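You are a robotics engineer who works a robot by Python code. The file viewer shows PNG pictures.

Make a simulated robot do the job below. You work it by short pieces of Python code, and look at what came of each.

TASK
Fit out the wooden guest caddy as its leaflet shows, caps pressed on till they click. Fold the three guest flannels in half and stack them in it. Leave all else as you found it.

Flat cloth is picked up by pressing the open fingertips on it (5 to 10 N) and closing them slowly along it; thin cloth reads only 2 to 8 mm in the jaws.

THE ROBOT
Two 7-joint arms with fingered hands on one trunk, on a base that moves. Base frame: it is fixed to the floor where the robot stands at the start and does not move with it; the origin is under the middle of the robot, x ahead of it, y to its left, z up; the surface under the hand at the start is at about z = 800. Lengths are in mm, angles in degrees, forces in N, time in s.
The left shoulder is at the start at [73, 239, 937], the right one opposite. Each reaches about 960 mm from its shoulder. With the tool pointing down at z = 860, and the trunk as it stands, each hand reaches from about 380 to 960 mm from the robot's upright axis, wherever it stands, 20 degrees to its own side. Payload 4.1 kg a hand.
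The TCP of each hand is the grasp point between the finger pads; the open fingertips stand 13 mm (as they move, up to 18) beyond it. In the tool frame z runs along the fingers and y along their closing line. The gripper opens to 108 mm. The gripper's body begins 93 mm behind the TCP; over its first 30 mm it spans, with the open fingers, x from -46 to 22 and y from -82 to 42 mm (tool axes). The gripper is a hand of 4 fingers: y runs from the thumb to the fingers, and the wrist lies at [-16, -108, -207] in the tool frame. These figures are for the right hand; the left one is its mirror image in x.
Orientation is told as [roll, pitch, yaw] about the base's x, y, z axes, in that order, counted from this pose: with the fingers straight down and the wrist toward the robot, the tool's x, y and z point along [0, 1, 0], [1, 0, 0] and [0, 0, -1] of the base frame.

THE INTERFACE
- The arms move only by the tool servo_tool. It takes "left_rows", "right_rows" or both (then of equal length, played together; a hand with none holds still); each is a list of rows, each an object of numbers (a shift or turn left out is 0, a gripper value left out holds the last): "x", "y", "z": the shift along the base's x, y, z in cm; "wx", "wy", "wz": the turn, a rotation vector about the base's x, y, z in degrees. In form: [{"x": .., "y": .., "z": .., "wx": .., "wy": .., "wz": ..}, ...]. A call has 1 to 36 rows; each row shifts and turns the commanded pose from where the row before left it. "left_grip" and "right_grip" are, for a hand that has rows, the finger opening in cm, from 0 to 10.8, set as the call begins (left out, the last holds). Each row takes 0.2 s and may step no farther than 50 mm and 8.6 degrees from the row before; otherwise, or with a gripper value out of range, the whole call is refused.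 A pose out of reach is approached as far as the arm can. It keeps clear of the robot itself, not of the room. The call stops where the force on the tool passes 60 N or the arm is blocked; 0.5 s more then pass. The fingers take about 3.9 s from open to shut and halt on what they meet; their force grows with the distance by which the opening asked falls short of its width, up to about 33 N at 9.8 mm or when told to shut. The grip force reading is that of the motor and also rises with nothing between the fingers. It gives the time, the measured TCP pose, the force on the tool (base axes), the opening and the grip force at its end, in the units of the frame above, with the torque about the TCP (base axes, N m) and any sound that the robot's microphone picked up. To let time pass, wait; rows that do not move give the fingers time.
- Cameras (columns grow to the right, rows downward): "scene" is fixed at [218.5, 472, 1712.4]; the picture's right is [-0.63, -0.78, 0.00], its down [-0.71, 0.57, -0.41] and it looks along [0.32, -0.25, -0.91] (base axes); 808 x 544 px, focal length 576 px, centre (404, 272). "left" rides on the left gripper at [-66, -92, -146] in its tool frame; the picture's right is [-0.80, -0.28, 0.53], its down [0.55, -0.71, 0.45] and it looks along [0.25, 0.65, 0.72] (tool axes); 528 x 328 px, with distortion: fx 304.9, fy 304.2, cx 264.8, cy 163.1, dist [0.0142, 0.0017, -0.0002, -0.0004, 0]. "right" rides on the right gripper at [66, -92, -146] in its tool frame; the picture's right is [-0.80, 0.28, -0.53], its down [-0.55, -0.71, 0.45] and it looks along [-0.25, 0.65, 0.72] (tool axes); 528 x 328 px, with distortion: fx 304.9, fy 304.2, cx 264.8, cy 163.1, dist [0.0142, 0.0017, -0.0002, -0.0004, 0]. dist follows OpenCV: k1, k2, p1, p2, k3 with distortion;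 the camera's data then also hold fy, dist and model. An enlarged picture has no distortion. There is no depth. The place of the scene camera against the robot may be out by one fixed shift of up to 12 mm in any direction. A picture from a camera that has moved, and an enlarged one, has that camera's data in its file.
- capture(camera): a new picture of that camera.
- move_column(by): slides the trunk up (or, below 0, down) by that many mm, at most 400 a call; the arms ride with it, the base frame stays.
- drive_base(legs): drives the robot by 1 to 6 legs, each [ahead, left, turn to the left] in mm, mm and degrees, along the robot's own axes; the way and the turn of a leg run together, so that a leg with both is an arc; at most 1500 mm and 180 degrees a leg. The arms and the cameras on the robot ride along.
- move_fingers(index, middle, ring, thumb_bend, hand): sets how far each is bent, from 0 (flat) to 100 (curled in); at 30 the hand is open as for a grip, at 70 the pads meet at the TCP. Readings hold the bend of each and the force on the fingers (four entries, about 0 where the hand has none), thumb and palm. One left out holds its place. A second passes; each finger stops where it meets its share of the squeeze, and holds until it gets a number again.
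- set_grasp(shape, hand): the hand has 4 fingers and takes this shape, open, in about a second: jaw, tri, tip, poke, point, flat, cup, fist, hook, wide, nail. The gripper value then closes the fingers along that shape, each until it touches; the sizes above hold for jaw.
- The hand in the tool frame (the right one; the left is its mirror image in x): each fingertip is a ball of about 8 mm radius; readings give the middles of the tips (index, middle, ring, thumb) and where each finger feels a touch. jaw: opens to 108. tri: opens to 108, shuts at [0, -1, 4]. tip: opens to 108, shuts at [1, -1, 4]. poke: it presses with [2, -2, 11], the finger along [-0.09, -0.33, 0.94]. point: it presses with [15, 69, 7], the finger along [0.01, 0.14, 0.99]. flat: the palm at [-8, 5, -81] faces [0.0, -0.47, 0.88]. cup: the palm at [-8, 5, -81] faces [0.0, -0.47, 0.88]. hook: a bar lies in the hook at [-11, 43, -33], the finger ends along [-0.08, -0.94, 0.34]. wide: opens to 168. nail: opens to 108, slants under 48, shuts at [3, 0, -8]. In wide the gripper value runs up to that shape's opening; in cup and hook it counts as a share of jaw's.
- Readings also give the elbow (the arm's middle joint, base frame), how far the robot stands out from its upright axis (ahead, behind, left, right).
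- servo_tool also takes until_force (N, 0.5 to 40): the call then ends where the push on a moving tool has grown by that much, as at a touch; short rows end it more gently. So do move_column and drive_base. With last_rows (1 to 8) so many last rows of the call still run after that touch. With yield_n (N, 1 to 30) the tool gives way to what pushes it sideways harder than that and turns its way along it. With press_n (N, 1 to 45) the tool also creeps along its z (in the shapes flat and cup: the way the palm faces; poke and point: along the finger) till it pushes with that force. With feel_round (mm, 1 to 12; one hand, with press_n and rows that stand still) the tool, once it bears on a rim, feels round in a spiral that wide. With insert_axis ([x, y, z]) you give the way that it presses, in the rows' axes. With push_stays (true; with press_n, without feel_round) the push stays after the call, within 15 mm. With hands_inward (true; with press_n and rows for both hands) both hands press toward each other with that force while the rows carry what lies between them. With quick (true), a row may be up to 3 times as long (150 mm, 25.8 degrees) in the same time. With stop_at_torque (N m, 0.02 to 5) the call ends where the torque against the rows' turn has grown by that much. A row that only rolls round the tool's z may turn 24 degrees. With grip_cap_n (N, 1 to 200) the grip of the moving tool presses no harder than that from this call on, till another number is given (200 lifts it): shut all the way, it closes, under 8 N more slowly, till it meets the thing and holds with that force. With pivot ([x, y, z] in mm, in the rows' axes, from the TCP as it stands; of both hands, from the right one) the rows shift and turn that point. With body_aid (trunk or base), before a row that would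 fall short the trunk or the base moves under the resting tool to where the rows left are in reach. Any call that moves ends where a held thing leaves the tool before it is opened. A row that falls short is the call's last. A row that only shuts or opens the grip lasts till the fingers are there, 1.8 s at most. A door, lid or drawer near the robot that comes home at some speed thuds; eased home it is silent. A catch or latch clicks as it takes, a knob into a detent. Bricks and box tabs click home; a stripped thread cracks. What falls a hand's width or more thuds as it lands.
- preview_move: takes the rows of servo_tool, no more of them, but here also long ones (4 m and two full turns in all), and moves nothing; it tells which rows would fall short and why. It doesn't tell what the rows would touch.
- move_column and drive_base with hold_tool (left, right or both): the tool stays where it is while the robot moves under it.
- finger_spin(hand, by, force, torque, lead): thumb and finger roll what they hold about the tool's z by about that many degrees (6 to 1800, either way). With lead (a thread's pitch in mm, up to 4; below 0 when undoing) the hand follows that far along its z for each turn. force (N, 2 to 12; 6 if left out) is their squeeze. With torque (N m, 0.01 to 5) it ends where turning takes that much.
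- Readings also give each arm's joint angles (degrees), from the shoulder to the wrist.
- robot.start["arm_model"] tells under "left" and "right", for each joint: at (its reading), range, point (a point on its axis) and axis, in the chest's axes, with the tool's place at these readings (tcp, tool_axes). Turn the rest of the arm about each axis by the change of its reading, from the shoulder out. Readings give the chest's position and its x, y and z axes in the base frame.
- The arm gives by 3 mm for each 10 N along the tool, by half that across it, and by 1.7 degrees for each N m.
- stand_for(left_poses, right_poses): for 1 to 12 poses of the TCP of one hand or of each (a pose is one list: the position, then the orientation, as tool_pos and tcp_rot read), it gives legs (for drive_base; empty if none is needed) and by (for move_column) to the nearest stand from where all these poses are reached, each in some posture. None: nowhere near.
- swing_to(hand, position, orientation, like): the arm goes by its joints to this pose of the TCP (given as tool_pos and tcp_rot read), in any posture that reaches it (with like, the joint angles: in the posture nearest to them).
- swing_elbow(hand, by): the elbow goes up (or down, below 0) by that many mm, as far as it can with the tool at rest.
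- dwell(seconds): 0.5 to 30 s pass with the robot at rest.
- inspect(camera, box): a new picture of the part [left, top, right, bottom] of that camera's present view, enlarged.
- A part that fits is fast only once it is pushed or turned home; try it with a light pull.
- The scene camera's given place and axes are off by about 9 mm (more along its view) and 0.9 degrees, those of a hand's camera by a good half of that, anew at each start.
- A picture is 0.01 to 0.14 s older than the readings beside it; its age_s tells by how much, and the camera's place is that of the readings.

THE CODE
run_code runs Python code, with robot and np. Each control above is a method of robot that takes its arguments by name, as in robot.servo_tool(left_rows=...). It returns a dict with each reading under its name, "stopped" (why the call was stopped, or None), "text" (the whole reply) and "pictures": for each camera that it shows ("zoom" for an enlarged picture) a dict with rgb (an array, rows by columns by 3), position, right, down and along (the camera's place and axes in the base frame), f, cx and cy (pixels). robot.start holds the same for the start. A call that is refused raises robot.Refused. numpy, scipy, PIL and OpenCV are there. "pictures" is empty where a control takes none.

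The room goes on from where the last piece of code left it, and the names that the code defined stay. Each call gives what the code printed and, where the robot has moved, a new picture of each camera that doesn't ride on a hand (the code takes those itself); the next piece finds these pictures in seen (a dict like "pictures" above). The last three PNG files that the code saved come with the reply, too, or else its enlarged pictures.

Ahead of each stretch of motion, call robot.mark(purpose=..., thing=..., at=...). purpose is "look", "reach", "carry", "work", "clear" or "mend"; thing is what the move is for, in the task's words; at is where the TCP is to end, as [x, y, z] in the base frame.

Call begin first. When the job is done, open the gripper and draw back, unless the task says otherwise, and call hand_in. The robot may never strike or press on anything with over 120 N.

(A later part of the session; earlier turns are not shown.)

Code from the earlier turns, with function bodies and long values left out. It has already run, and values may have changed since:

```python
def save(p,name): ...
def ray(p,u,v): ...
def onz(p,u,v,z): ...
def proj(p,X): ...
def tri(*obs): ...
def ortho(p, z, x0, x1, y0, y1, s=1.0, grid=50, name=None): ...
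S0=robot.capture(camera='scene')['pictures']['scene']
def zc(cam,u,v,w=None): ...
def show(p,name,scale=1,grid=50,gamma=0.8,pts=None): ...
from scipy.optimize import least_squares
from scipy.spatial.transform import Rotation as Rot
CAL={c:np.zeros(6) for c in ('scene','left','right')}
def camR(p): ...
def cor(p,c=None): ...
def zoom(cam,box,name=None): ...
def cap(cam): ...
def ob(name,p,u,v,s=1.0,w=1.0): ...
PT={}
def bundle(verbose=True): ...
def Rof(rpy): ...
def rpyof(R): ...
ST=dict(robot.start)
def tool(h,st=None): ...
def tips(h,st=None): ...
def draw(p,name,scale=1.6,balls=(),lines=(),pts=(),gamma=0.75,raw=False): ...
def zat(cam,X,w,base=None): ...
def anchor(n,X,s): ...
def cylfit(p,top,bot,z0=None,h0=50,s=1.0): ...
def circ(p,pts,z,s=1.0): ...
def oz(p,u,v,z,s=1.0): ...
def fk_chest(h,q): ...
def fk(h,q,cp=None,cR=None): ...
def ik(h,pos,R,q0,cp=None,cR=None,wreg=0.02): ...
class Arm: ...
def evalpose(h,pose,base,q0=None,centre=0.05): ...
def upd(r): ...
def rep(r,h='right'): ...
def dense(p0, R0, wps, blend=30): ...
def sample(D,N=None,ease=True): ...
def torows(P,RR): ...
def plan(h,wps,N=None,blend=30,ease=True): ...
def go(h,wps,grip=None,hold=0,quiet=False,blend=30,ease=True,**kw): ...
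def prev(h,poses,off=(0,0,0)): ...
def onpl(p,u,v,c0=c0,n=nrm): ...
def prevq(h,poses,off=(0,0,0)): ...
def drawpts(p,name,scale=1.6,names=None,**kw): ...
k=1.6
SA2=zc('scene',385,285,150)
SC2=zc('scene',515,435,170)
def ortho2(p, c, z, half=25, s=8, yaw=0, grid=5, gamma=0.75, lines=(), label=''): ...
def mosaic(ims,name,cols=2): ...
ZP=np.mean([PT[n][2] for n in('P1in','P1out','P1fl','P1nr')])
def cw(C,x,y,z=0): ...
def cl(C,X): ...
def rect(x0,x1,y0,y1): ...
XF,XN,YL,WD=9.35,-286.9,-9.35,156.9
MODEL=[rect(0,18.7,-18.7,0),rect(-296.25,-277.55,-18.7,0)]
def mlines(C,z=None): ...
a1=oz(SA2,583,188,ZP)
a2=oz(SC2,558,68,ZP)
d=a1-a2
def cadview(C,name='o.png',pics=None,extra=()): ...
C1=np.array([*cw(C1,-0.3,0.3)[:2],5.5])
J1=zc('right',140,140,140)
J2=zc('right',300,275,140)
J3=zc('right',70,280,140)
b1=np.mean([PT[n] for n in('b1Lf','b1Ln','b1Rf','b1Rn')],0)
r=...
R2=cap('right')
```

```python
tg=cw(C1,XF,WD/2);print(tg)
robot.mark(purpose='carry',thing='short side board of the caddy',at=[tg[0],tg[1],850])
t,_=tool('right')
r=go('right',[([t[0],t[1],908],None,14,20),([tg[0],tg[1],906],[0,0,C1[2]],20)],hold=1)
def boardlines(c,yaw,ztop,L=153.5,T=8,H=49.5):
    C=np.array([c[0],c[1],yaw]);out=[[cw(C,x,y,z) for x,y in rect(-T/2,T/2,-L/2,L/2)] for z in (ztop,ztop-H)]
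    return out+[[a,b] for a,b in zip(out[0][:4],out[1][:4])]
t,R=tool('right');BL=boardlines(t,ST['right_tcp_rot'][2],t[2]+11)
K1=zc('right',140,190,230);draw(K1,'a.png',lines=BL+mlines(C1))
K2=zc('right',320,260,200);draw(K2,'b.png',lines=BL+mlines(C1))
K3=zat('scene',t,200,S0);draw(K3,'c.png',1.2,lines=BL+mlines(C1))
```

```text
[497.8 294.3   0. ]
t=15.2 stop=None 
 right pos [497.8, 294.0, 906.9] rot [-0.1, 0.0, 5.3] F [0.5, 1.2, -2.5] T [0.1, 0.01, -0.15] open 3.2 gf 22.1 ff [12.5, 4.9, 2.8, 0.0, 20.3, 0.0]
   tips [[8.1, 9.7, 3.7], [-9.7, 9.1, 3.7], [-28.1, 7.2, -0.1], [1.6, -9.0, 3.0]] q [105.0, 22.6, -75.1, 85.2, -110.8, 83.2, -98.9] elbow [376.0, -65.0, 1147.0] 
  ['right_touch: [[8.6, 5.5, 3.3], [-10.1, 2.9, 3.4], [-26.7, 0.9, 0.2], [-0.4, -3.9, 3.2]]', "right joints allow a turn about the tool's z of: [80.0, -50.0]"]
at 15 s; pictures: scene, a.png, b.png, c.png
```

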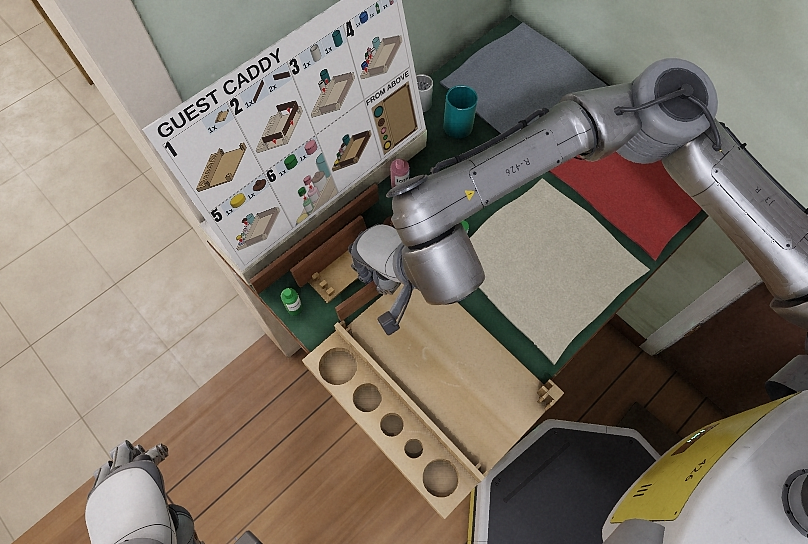

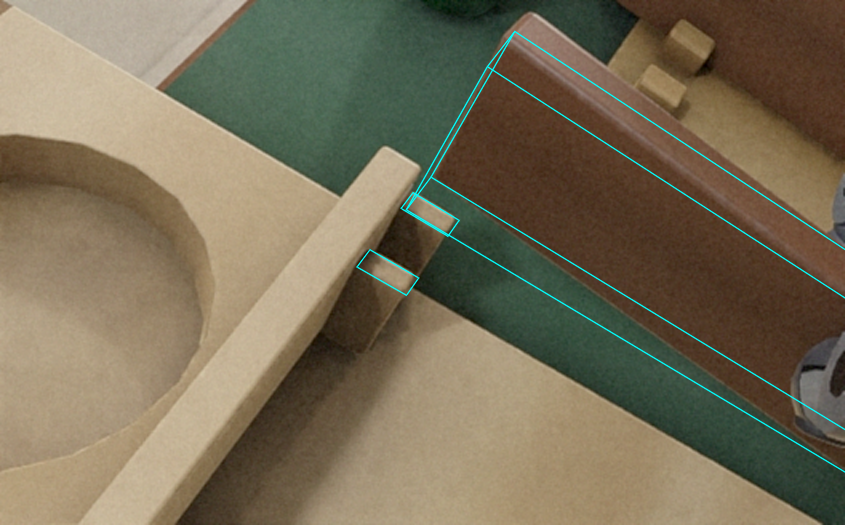

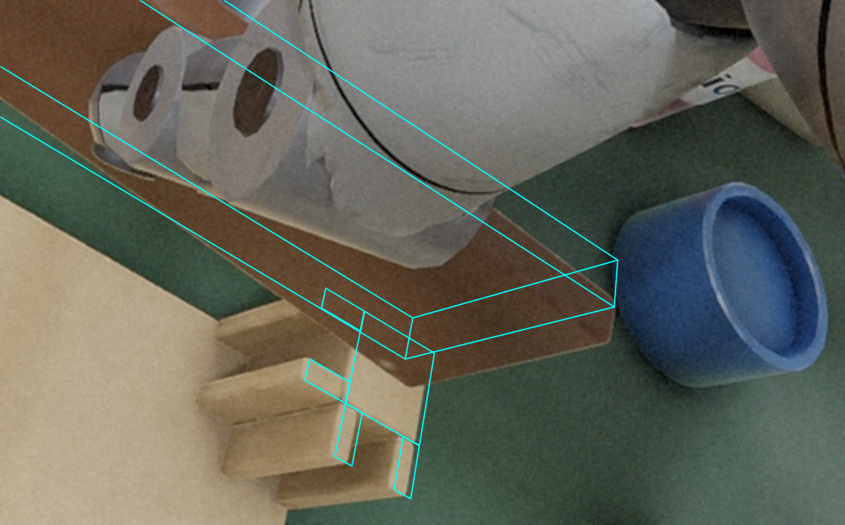

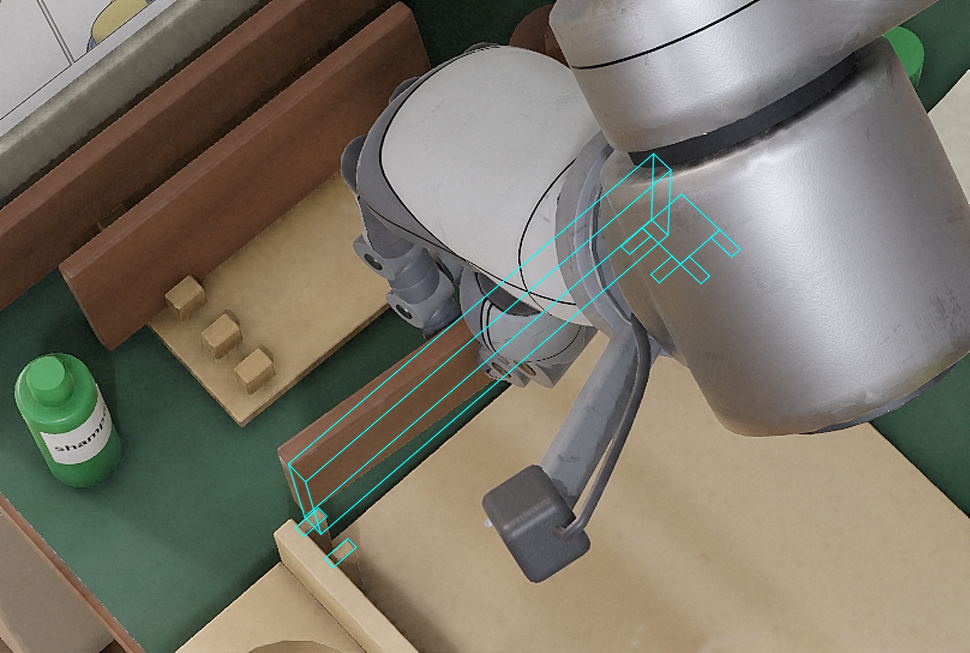

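```python
def fitpose(obs,x0,prior=(3,3,3,5,5,5)):
    # obs: (pic,u,v,scale,local xyz); x=(pos,rpy)
    x0=np.array(x0,float);O=[(cor(p),(u+.5)/s-.5,(v+.5)/s-.5,np.array(L,float)) for p,u,v,s,L in obs]
    def r(x,full=True):
        R=Rot.from_euler('xyz',x[3:],degrees=True).as_matrix();o=[]
        for q,u,v,L in O:
            X=x[:3]+R@L;o+=list((proj(q,X)-[u,v])*np.linalg.norm(X-q['position'])/q['f']/0.4)
        return np.array(o+(list((x-x0)/prior) if full else []))
    s=least_squares(r,x0,loss='soft_l1',f_scale=2);print('res mm',(r(s.x,False)*.4).round(1),'sd',np.sqrt(np.diag(np.linalg.inv(s.jac.T@s.jac))).round(1));return s.x
def boxlines(x,L=153.5,T=8,H=49.5):
    R=Rot.from_euler('xyz',x[3:],degrees=True).as_matrix();out=[[x[:3]+R@[a,b,z] for a,b in rect(-T/2,T/2,-L/2,L/2)] for z in (0,-H)]
    return out+[[a,b] for a,b in zip(out[0][:4],out[1][:4])]
hL,hT,H=76.4,3.65,49.2
xb=fitpose([(K1,529,11,1.6,(hT,hL,0)),(K1,503,40,1.6,(-hT,hL,0)),(K1,433,176,1.6,(-hT,hL,-H)),(K2,610,342,1.6,(-hT,-hL,0)),(K2,410,387,1.6,(-hT,-hL,-H)),(K3,277,447,1.2,(hT,hL,0)),(K3,293,466,1.2,(-hT,hL,0))],[t[0],t[1],t[2]+11,0,0,1])
print(xb,t)
BL=boxlines(xb);draw(K1,'a.png',lines=BL+mlines(C1));draw(K2,'b.png',lines=BL+mlines(C1));cadview(C1)
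```

```text
res mm [ 0.8 -0.1  0.5 -0.2  0.2  0.7  0.6  0.3 -0.8 -0.4 -0.   1.  -0.6  0.7] sd [0.4 0.2 0.5 0.3 0.5 0.2]
[497.  294.5 918.8  -1.   -2.    0.2] [497.8 294.  906.9]
at 15 s; pictures: a.png, b.png, o.png
```

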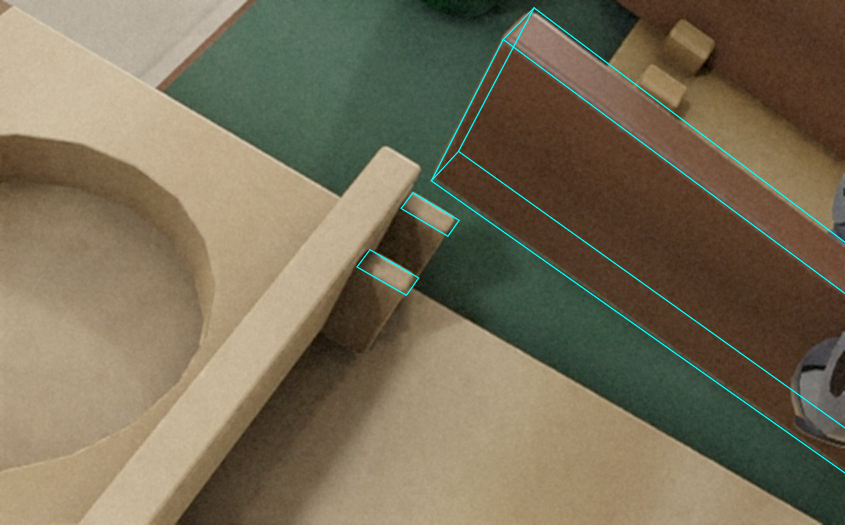

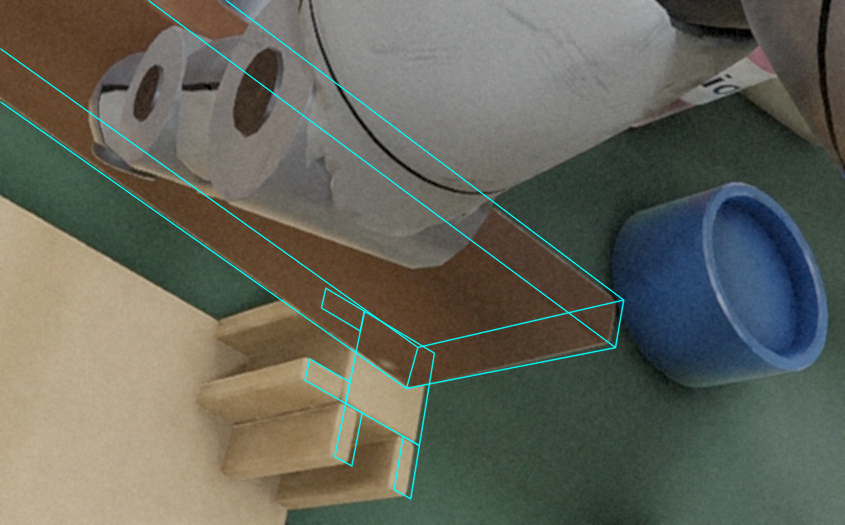

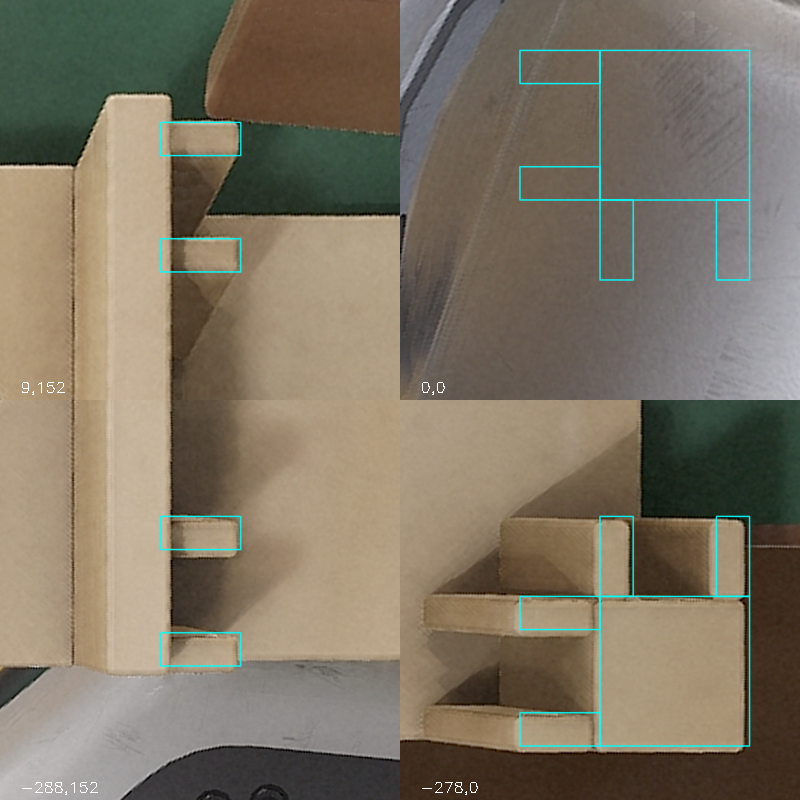

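```python
def eul(a): return Rot.from_euler('xyz',a,degrees=True).as_matrix()
def inhand(h,x):
    t,R=tool(h);return R.T@(x[:3]-t),R.T@eul(x[3:])
def toolfor(G,pos,rpy):
    R=eul(rpy)@G[1].T;return np.array(pos,float)-R@G[0],R
def objpose(h,G):
    t,R=tool(h);return np.concatenate([t+R@G[0],Rot.from_matrix(R@G[1]).as_euler('xyz',degrees=True)])
G=inhand('right',xb)
tg=cw(C1,XF,WD/2)
p1,R1_=toolfor(G,[tg[0],tg[1],915],[0,0,C1[2]]);p2,_=toolfor(G,[tg[0],tg[1],903.5],[0,0,C1[2]])
r=go('right',[(p1,R1_,4,2),(p2,R1_,5)],hold=1)
xb=objpose('right',G);print(xb,tg)
BL=boxlines(xb)
K1=zat('right',cw(C1,XF,WD,860),130);draw(K1,'a.png',lines=BL+mlines(C1))
K2=zat('right',cw(C1,XF,0,860),130);draw(K2,'b.png',lines=BL+mlines(C1))
K3=zat('scene',cw(C1,XF,WD,860),135,S0);draw(K3,'c.png',1.2,lines=BL+mlines(C1))
```

```text
t=16.9 stop=None 
 right pos [498.0, 294.3, 891.1] rot [1.4, 1.8, 10.6] F [0.0, -0.5, 0.1] T [0.31, 0.03, 0.06] open 3.2 gf 22.2 ff [12.3, 4.9, 2.9, 0.0, 20.0, 0.0]
   tips [[8.1, 9.7, 3.7], [-9.7, 9.1, 3.7], [-28.1, 7.2, -0.1], [1.6, -9.0, 3.0]] q [102.2, 23.8, -74.7, 85.8, -110.3, 78.8, -103.8] elbow [380.0, -79.0, 1131.0] 
  ['right_touch: [[9.0, 5.6, 4.2], [-9.2, 2.6, 4.1], [-27.1, 0.9, 0.2], [-0.1, -3.6, 2.8]]', "right joints allow a turn about the tool's z of: [90.0, -50.0]"]
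[497.6 294.5 903.    0.3  -0.1   5.5] [497.8 294.3   0. ]
at 17 s; pictures: scene, a.png, b.png, c.png
```

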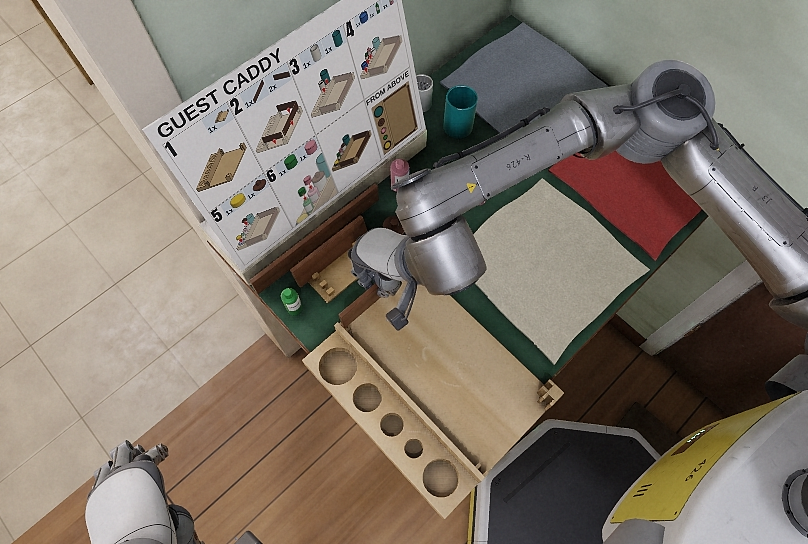

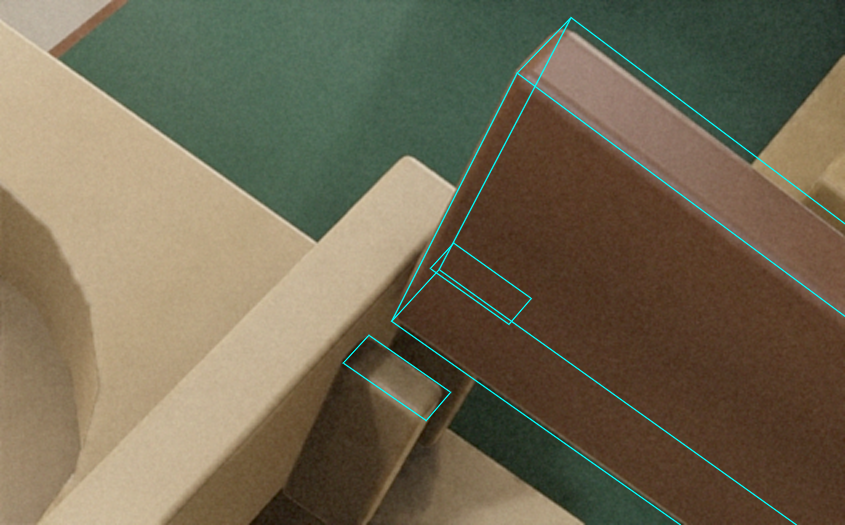

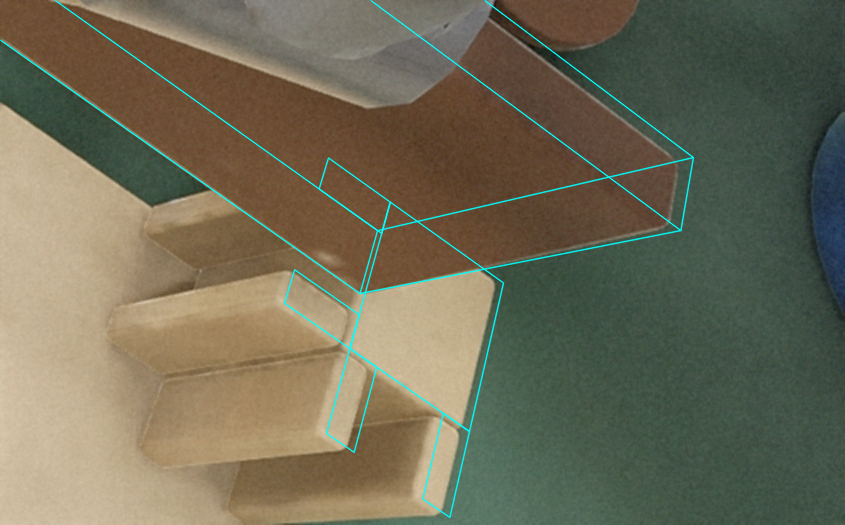

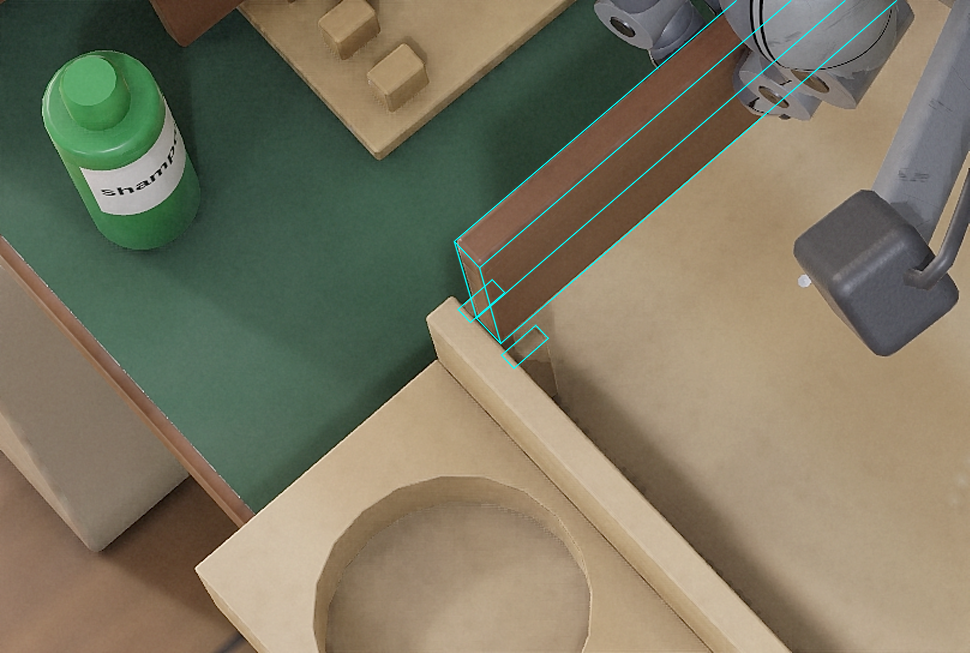

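```python
p3,_=toolfor(G,[tg[0],tg[1]+0.3,859],[0,0,C1[2]])
r=go('right',[(p3,R1_,5)],until_force=7)
xb=objpose('right',G);print(xb)
R2=cap('right');draw(R2,'r.png',lines=boxlines(xb)+mlines(C1))
```

```text
t=19.6 stop=None 
 right pos [497.7, 294.4, 848.7] rot [1.1, 2.1, 10.6] F [-0.5, 0.1, 4.7] T [0.33, -0.23, 0.14] open 3.2 gf 21.6 ff [13.1, 5.3, 3.1, 0.1, 20.6, 0.0]
   tips [[8.1, 9.4, 4.2], [-9.7, 9.1, 3.7], [-28.1, 7.2, -0.1], [1.6, -9.0, 3.0]] q [99.5, 22.4, -77.2, 86.3, -113.3, 76.9, -101.8] elbow [385.0, -75.0, 1109.0] 
  ['right_touch: [[8.9, 4.5, 4.7], [-9.1, 2.9, 4.0], [-26.8, 0.7, -0.4], [-0.6, -3.6, 2.5]]', "right joints allow a turn about the tool's z of: [90.0, -50.0]"]
[497.3 294.7 860.6  -0.    0.2   5.5]
at 20 s; pictures: scene, r.png
```

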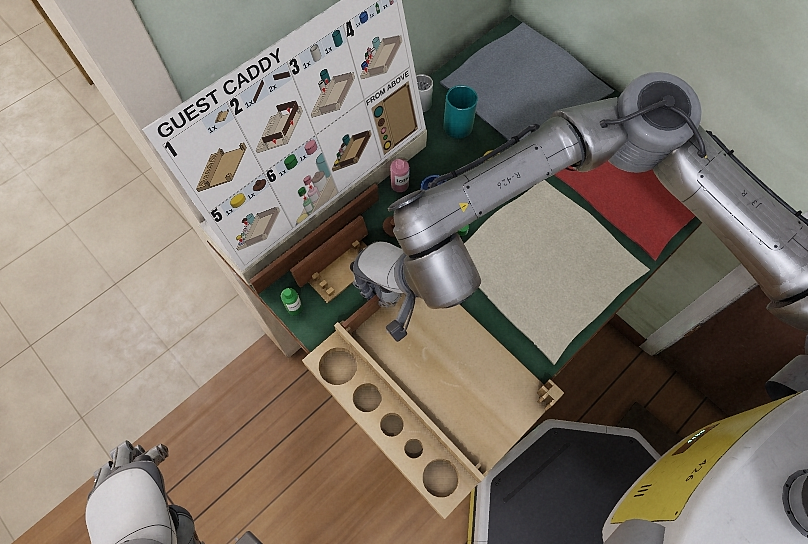

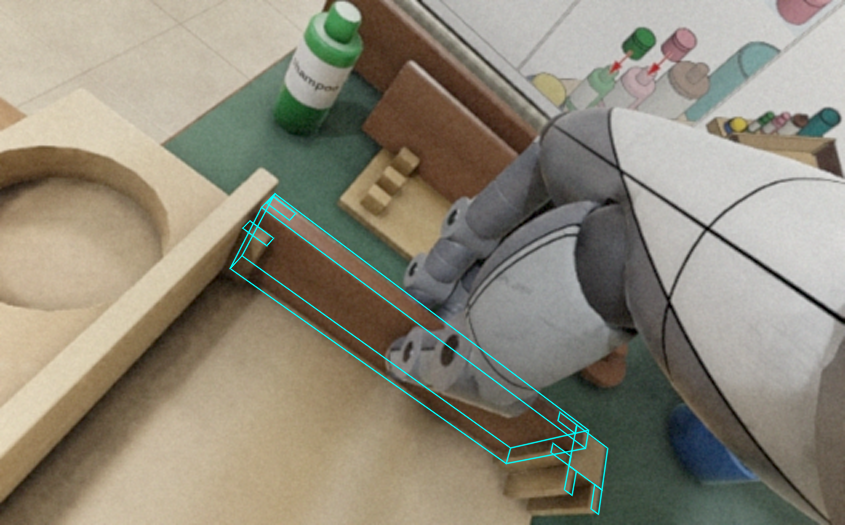

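```python
t,R=tool('right')
robot.mark(purpose='mend',thing='guest caddy, slid back from the table edge',at=[t[0]+35,t[1]-14,t[2]+1])
r=go('right',[(t+[2,-0.8,1.5],None,3,0),(t+[35,-14,1.5],None,5)],until_force=16,hold=1)
S1=cap('scene');ortho(cor(S1),835,150,650,100,480,1.6,name='o.png')
R2=cap('right');save(R2,'r.png')
```

```text
t=21.3 stop=stopped in row 6 (right hand): the force on the tool changed by as much as was asked; the commanded pose now lies on the row's line, as far along as the tool got 
 right pos [504.1, 291.9, 849.4] rot [1.2, 2.5, 10.9] F [-3.1, 0.8, 2.2] T [0.45, 0.02, 0.14] open 2.9 gf 22.0 ff [10.4, 5.1, 2.3, 0.0, 21.2, 0.1]
   tips [[7.0, 7.0, 3.8], [-10.0, 6.0, 2.6], [-28.6, 4.9, -1.7], [1.7, -10.7, 3.5]] q [99.2, 22.7, -77.1, 85.2, -112.6, 76.2, -103.5] elbow [385.0, -78.0, 1108.0] 
  ['right_touch: [[8.2, 3.3, 3.9], [-10.4, 1.5, 3.1], [-27.0, -1.1, -0.3], [0.1, -6.3, 2.8]]', "right joints allow a turn about the tool's z of: [90.0, -50.0]", "stopped in row 6 (right hand): the force on the tool changed by as much as was asked; the commanded pose now lies on the row's line, as far along as the tool got"]
at 21 s; pictures: scene, o.png, r.png
```

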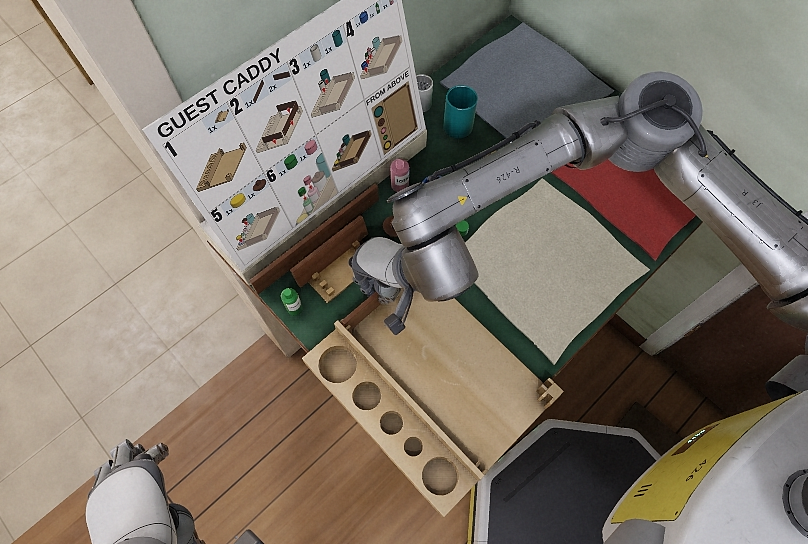

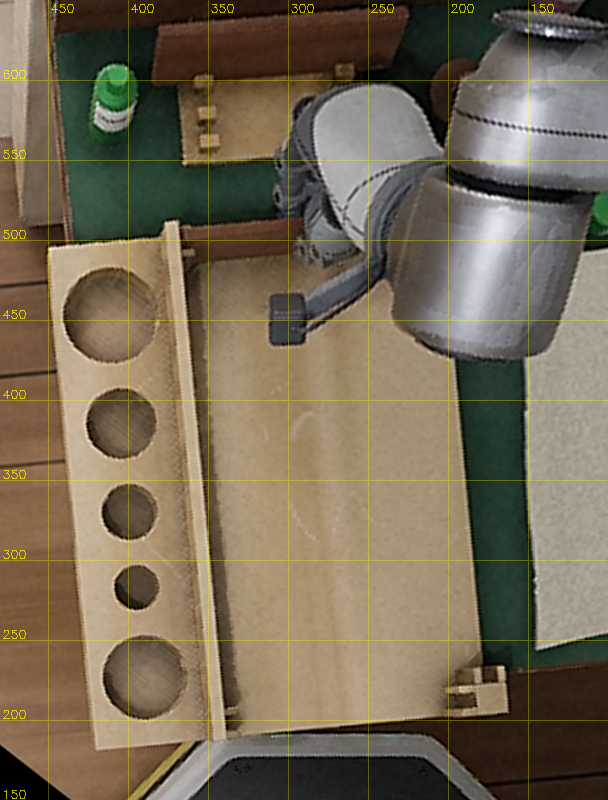

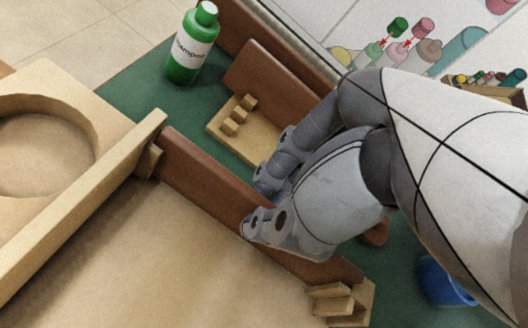

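```python
r=go('right',[(t+[37,-15,1.0],R,5)],until_force=26)
S1=cap('scene');ortho(cor(S1),835,150,650,100,480,1.6,name='o.png')
R2=cap('right');save(R2,'r.png')
```

```text
t=23.0 stop=stopped in row 6 (right hand): the force on the tool changed by as much as was asked; the commanded pose now lies on the row's line, as far along as the tool got 
 right pos [507.1, 291.0, 850.3] rot [1.2, 2.1, 10.3] F [-8.7, 1.0, 1.7] T [0.44, -0.05, 0.01] open 1.0 gf 22.3 ff [11.9, 3.4, 1.2, 0.0, 24.7, 0.0]
   tips [[8.9, 3.9, 3.0], [-9.9, 4.3, 2.0], [-27.1, 3.8, -0.6], [0.1, -14.4, 3.7]] q [99.3, 22.7, -77.3, 84.9, -112.8, 76.1, -103.1] elbow [385.0, -78.0, 1109.0] 
  ['right_touch: [[8.4, 0.5, 2.9], [-9.8, -1.4, 2.0], [-27.0, -4.2, -1.2], [0.1, -9.4, 4.2]]', "right joints allow a turn about the tool's z of: [90.0, -50.0]", "stopped in row 6 (right hand): the force on the tool changed by as much as was asked; the commanded pose now lies on the row's line, as far along as the tool got"]
at 23 s; pictures: scene, o.png, r.png
```

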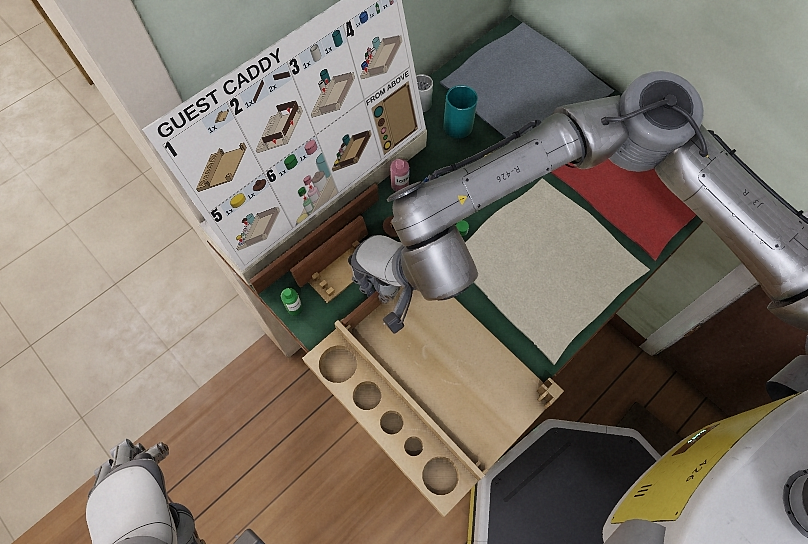

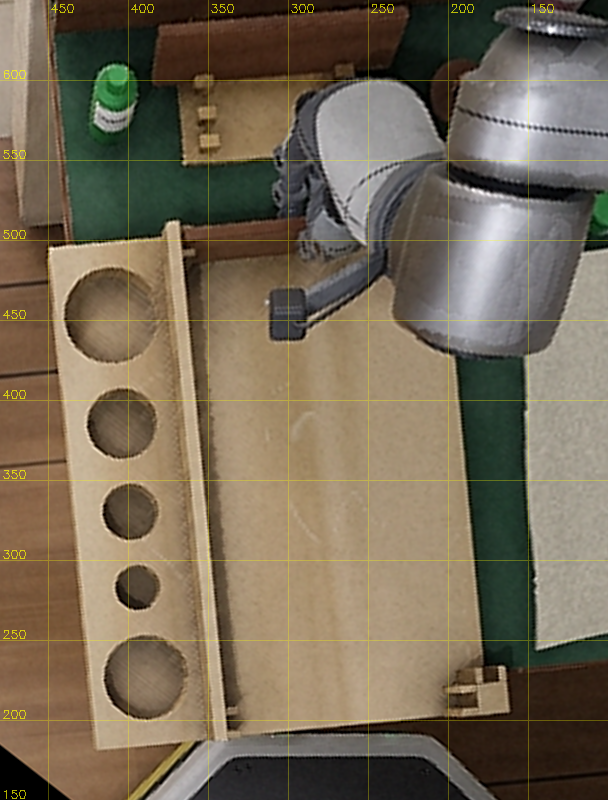

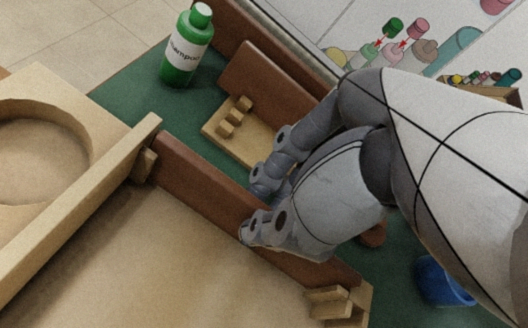

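```python
t2,R2_=tool('right')
robot.mark(purpose='clear',thing='short side board of the caddy',at=[t2[0]-6,t2[1],880])
r=go('right',[(t2+[-6,1,0],None,3)],grip=18,hold=3,quiet=True)
b2=np.mean([PT[n] for n in('b2Lf','b2Ln','b2Rf','b2Rn')],0);d=(PT['b2Lf']+PT['b2Ln']-PT['b2Rf']-PT['b2Rn'])/2
print(b2,np.degrees(np.arctan2(-d[0],d[1])))
t2,_=tool('right')
robot.mark(purpose='reach',thing='second short side board',at=[b2[0],b2[1],843])
r=go('right',[([t2[0],t2[1],892],None,15,15),([b2[0],b2[1],892],[0,0,9],25,15),([b2[0],b2[1],876],None,8)])
R2=cap('right');drawpts(R2,'r.png',balls=[(X,8) for X in tips('right')])
cadview(C1)
```

```text
[618.9 305.5 854.2] 5.2143981072820935
t=29.1 stop=None 
 right pos [618.7, 305.5, 875.4] rot [0.1, -0.1, 8.8] F [0.0, 0.8, 0.7] T [-0.05, 0.06, 0.04] open 18.2 gf 0.1 ff [0.0, 0.0, 0.0, 0.0, 0.1, 0.1]
   tips [[9.6, 15.2, 4.2], [-10.0, 17.3, 4.2], [-28.0, 17.5, 0.2], [-1.7, -17.9, 2.8]] q [100.6, 16.6, -76.6, 59.5, -110.8, 70.4, -120.5] elbow [382.0, -36.0, 1105.0] 
  ["right joints allow a turn about the tool's z of: [50.0, -30.0]"]
at 29 s; pictures: scene, r.png, o.png
```

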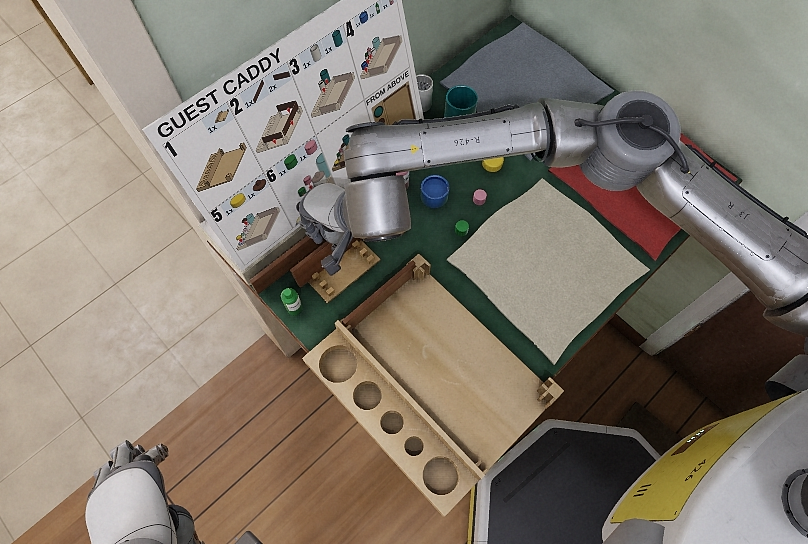

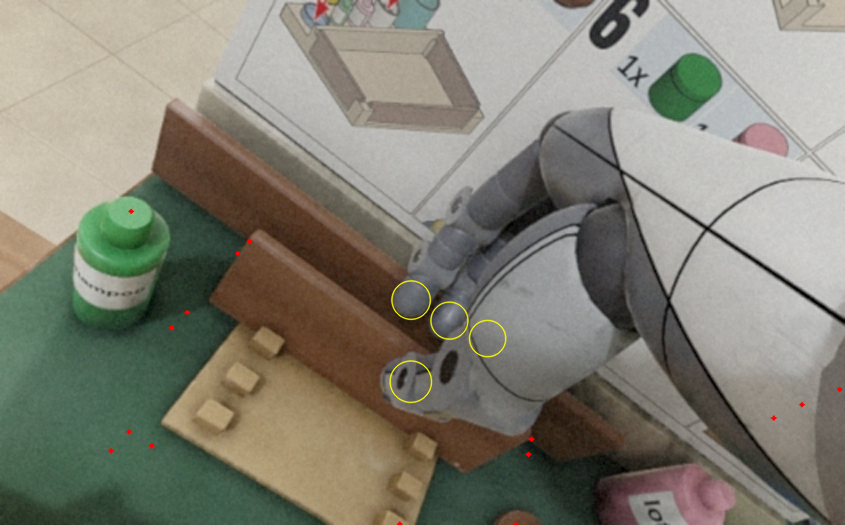

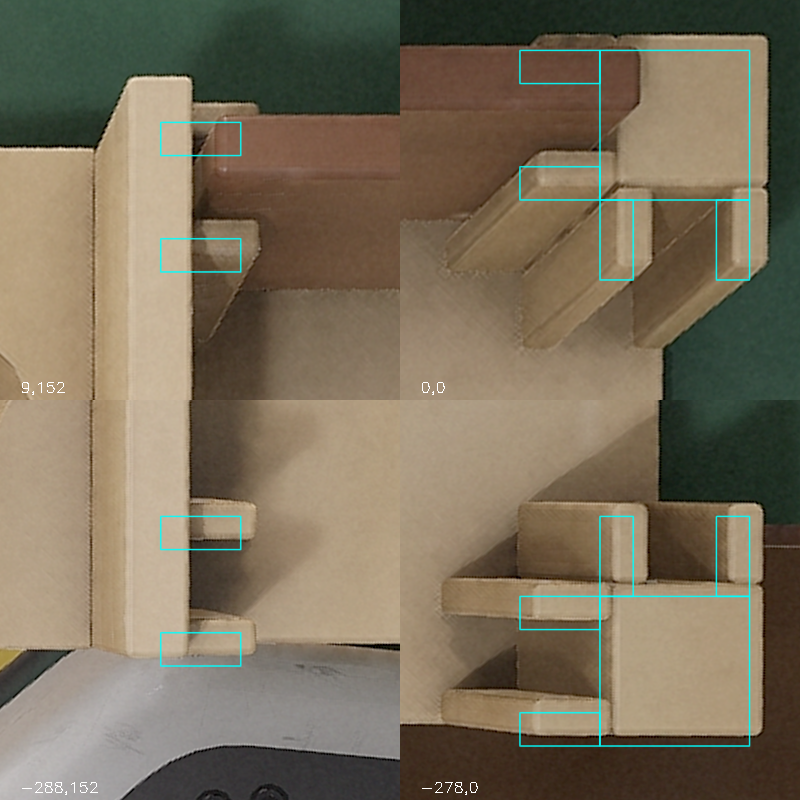

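```python
C1=np.array([*cw(C1,1.85,-2.3)[:2],5.47])
J1=zc('right',135,120,200);drawpts(J1,'a.png')
J2=zc('right',330,270,170);drawpts(J2,'b.png')
J3=zc('scene',290,275,135);drawpts(J3,'c.png',1.0)
```

```text
at 29 s; pictures: a.png, b.png, c.png
```

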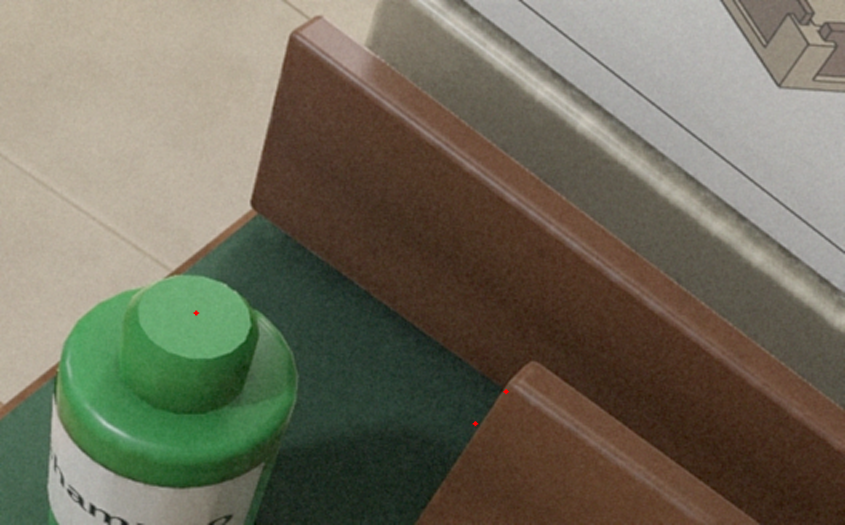

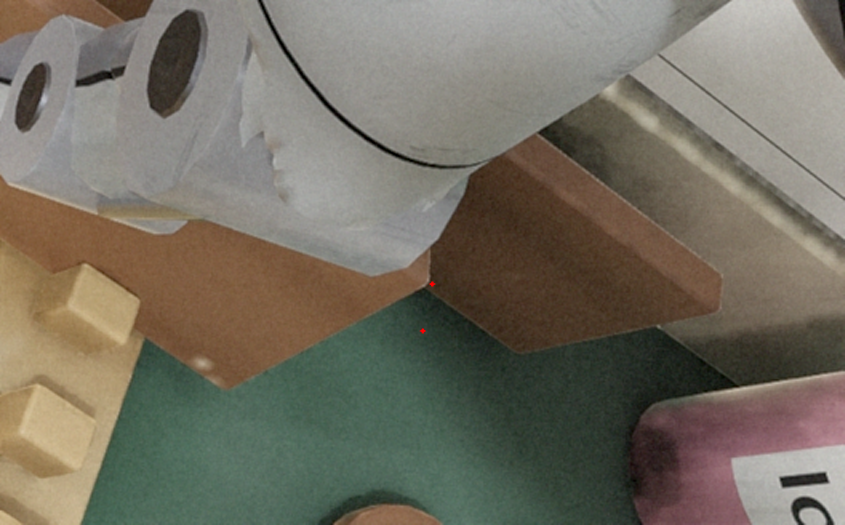

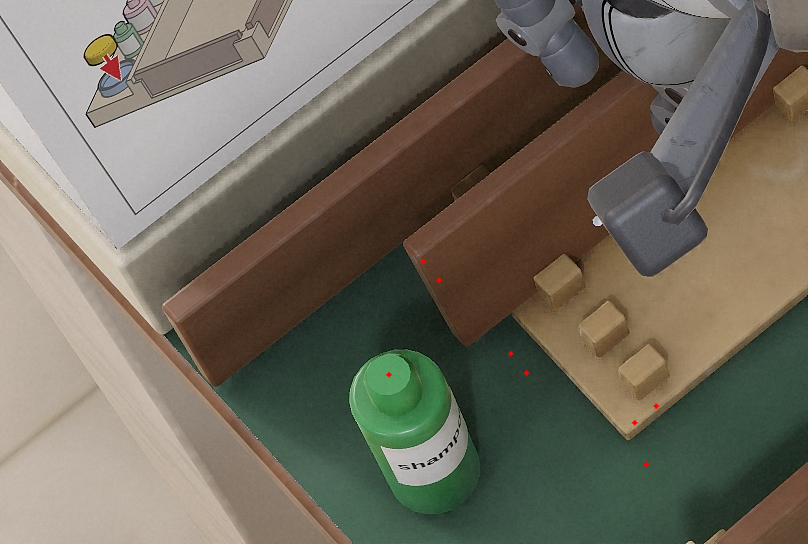

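```python
xb2=fitpose([(J1,533,360,1.6,(hT,hL,0)),(J1,507,384,1.6,(-hT,hL,0)),(J2,428,285,1.6,(-hT,-hL,0)),(J2,227,388,1.6,(-hT,-hL,-H)),(J3,403,243,1,(hT,hL,0)),(J3,420,259,1,(-hT,hL,0)),(J3,468,346,1,(-hT,hL,-H))],[b2[0]+5,b2[1],854,0,5,5],prior=(5,5,2,1,10,5))
print(xb2)
hL3=136.7
xb3=fitpose([(J1,320,15,1.6,(hT,hL3,0)),(J1,290,35,1.6,(-hT,hL3,0)),(J1,250,206,1.6,(-hT,hL3,-H)),(J2,723,275,1.6,(hT,-hL3,0)),(J2,719,310,1.6,(-hT,-hL3,0)),(J2,518,352,1.6,(-hT,-hL3,-H)),(J3,161,308,1,(hT,hL3,0)),(J3,177,322,1,(-hT,hL3,0)),(J3,214,386,1,(-hT,hL3,-H))],[657,309,854,0,0,5],prior=(5,5,2,1,10,5))
print(xb3)
BL=boxlines(xb2)+boxlines(xb3,274)
draw(J1,'a.png',lines=BL);draw(J2,'b.png',lines=BL);draw(J3,'c.png',1,lines=BL)
```

```text
res mm [-0.1  0.1  0.2  0.3  0.8  0.2 -0.4 -0.2  0.1  0.1 -0.4 -0.  -0.1  0.2] sd [0.4 0.2 0.7 0.4 0.5 0.3]
[626.7 306.3 853.4  -0.4  10.2   4.4]
res mm [ 0.  -0.5 -0.2 -0.3  0.7  0.9  0.3 -0.2  0.3  0.6 -1.3 -0.4 -0.1 -0.6 -0.1  0.6  0.5  0.2] sd [0.2 0.2 0.3 0.2 0.4 0.1]
[656.3 309.  853.4  -0.2  -1.7   4.6]
at 29 s; pictures: a.png, b.png, c.png
```

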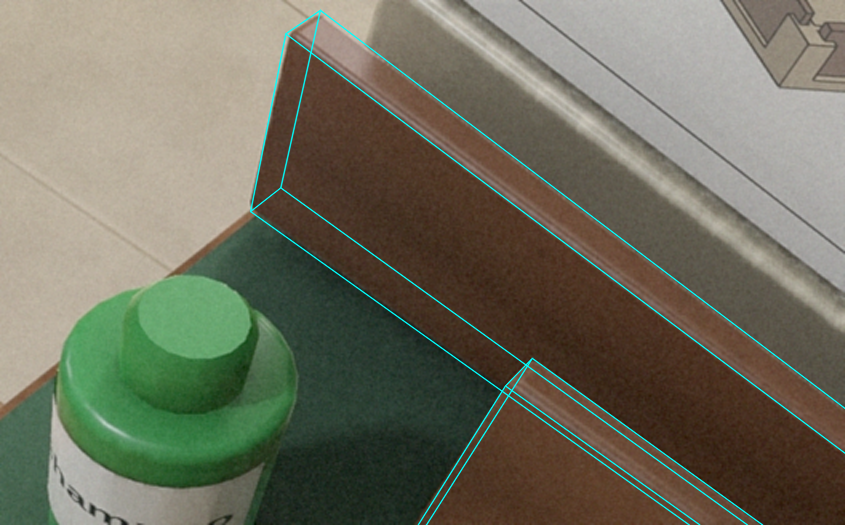

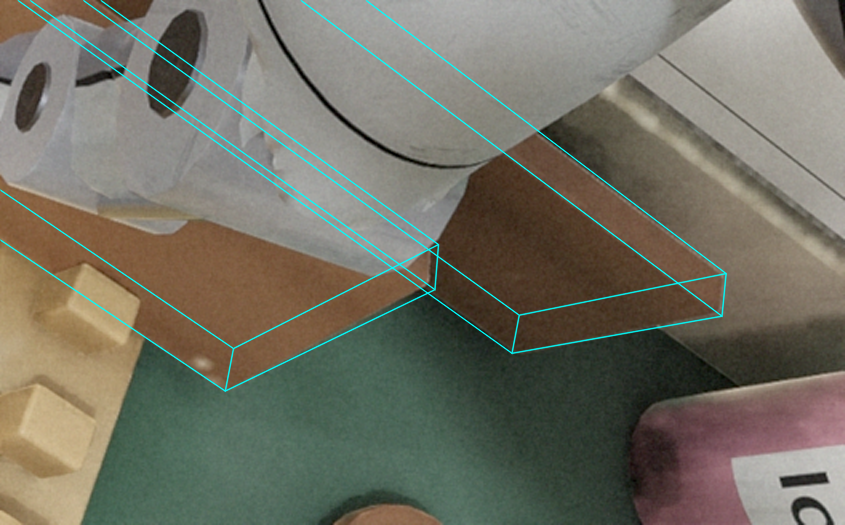

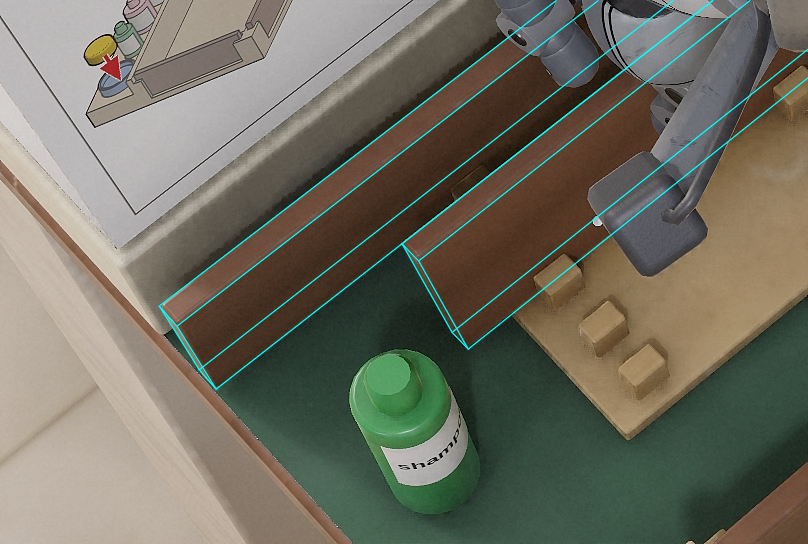

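```python
tn=cw(C1,XN,WD/2);print(tn)
for off in [(0,0,0),(30,0,0),(50,0,0)]:
    print(off,prevq('right',[[613,305,843,0,-10,6],[605,305,915,0,0,6],[tn[0],tn[1],912,1,2,10.6],[tn[0],tn[1],848,1,2,10.6]],off))
r=go('right',[([623.3,306.3,868],[0,-10,6],5,3),([623,306.3,852],None,6,3),([613,305.6,843.5],None,4)],until_force=8)
r=upd(robot.servo_tool(right_rows=[dict(x=0)]*3,right_grip=0,grip_cap_n=22));rep(r)
R2=cap('right');draw(R2,'r.png',lines=boxlines(xb3,274))
```

```text
[205.  263.9   0. ]
(0, 0, 0) every row is in reach
(30, 0, 0) every row is in reach
(50, 0, 0) every row is in reach
t=31.6 stop=None 
 right pos [612.6, 306.0, 844.0] rot [0.2, -10.1, 6.3] F [-0.8, 0.3, 0.2] T [0.14, 0.0, 0.0] open 18.6 gf 0.1 ff [0.1, 0.1, 0.0, 0.1, 0.0, 0.0]
   tips [[9.6, 15.2, 4.2], [-9.2, 17.8, 3.8], [-28.0, 17.5, 0.2], [-1.7, -17.9, 2.8]] q [100.4, 17.5, -82.1, 70.8, -123.3, 68.4, -102.7] elbow [383.0, -43.0, 1103.0] 
  ["right joints allow a turn about the tool's z of: [60.0, -40.0]"]
t=33.5 stop=None 
 right pos [613.2, 306.0, 844.0] rot [0.2, -10.1, 6.4] F [0.6, 0.1, 0.7] T [0.11, 0.06, 0.0] open 3.8 gf 22.1 ff [11.9, 6.1, 4.4, 0.0, 21.5, 0.1]
   tips [[8.8, 8.8, 4.3], [-9.1, 8.9, 4.4], [-26.7, 8.2, 1.0], [0.7, -9.8, 2.1]] q [100.4, 17.5, -82.1, 70.8, -123.3, 68.3, -102.8] elbow [383.0, -43.0, 1103.0] 
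  ['left_mean force: [1.01, -0.65, 1.74]', 'right_mean force: [0.12, 0.23, 0.63]', 'right_touch: [[9.8, 3.3, 3.7], [-9.1, 3.9, 3.8], [-26.9, 3.1, 0.9], [0.9, -4.3, 1.8]]', "right joints allow a turn about the tool's z of: [60.0, -40.0]"]
at 34 s; pictures: scene, r.png
```

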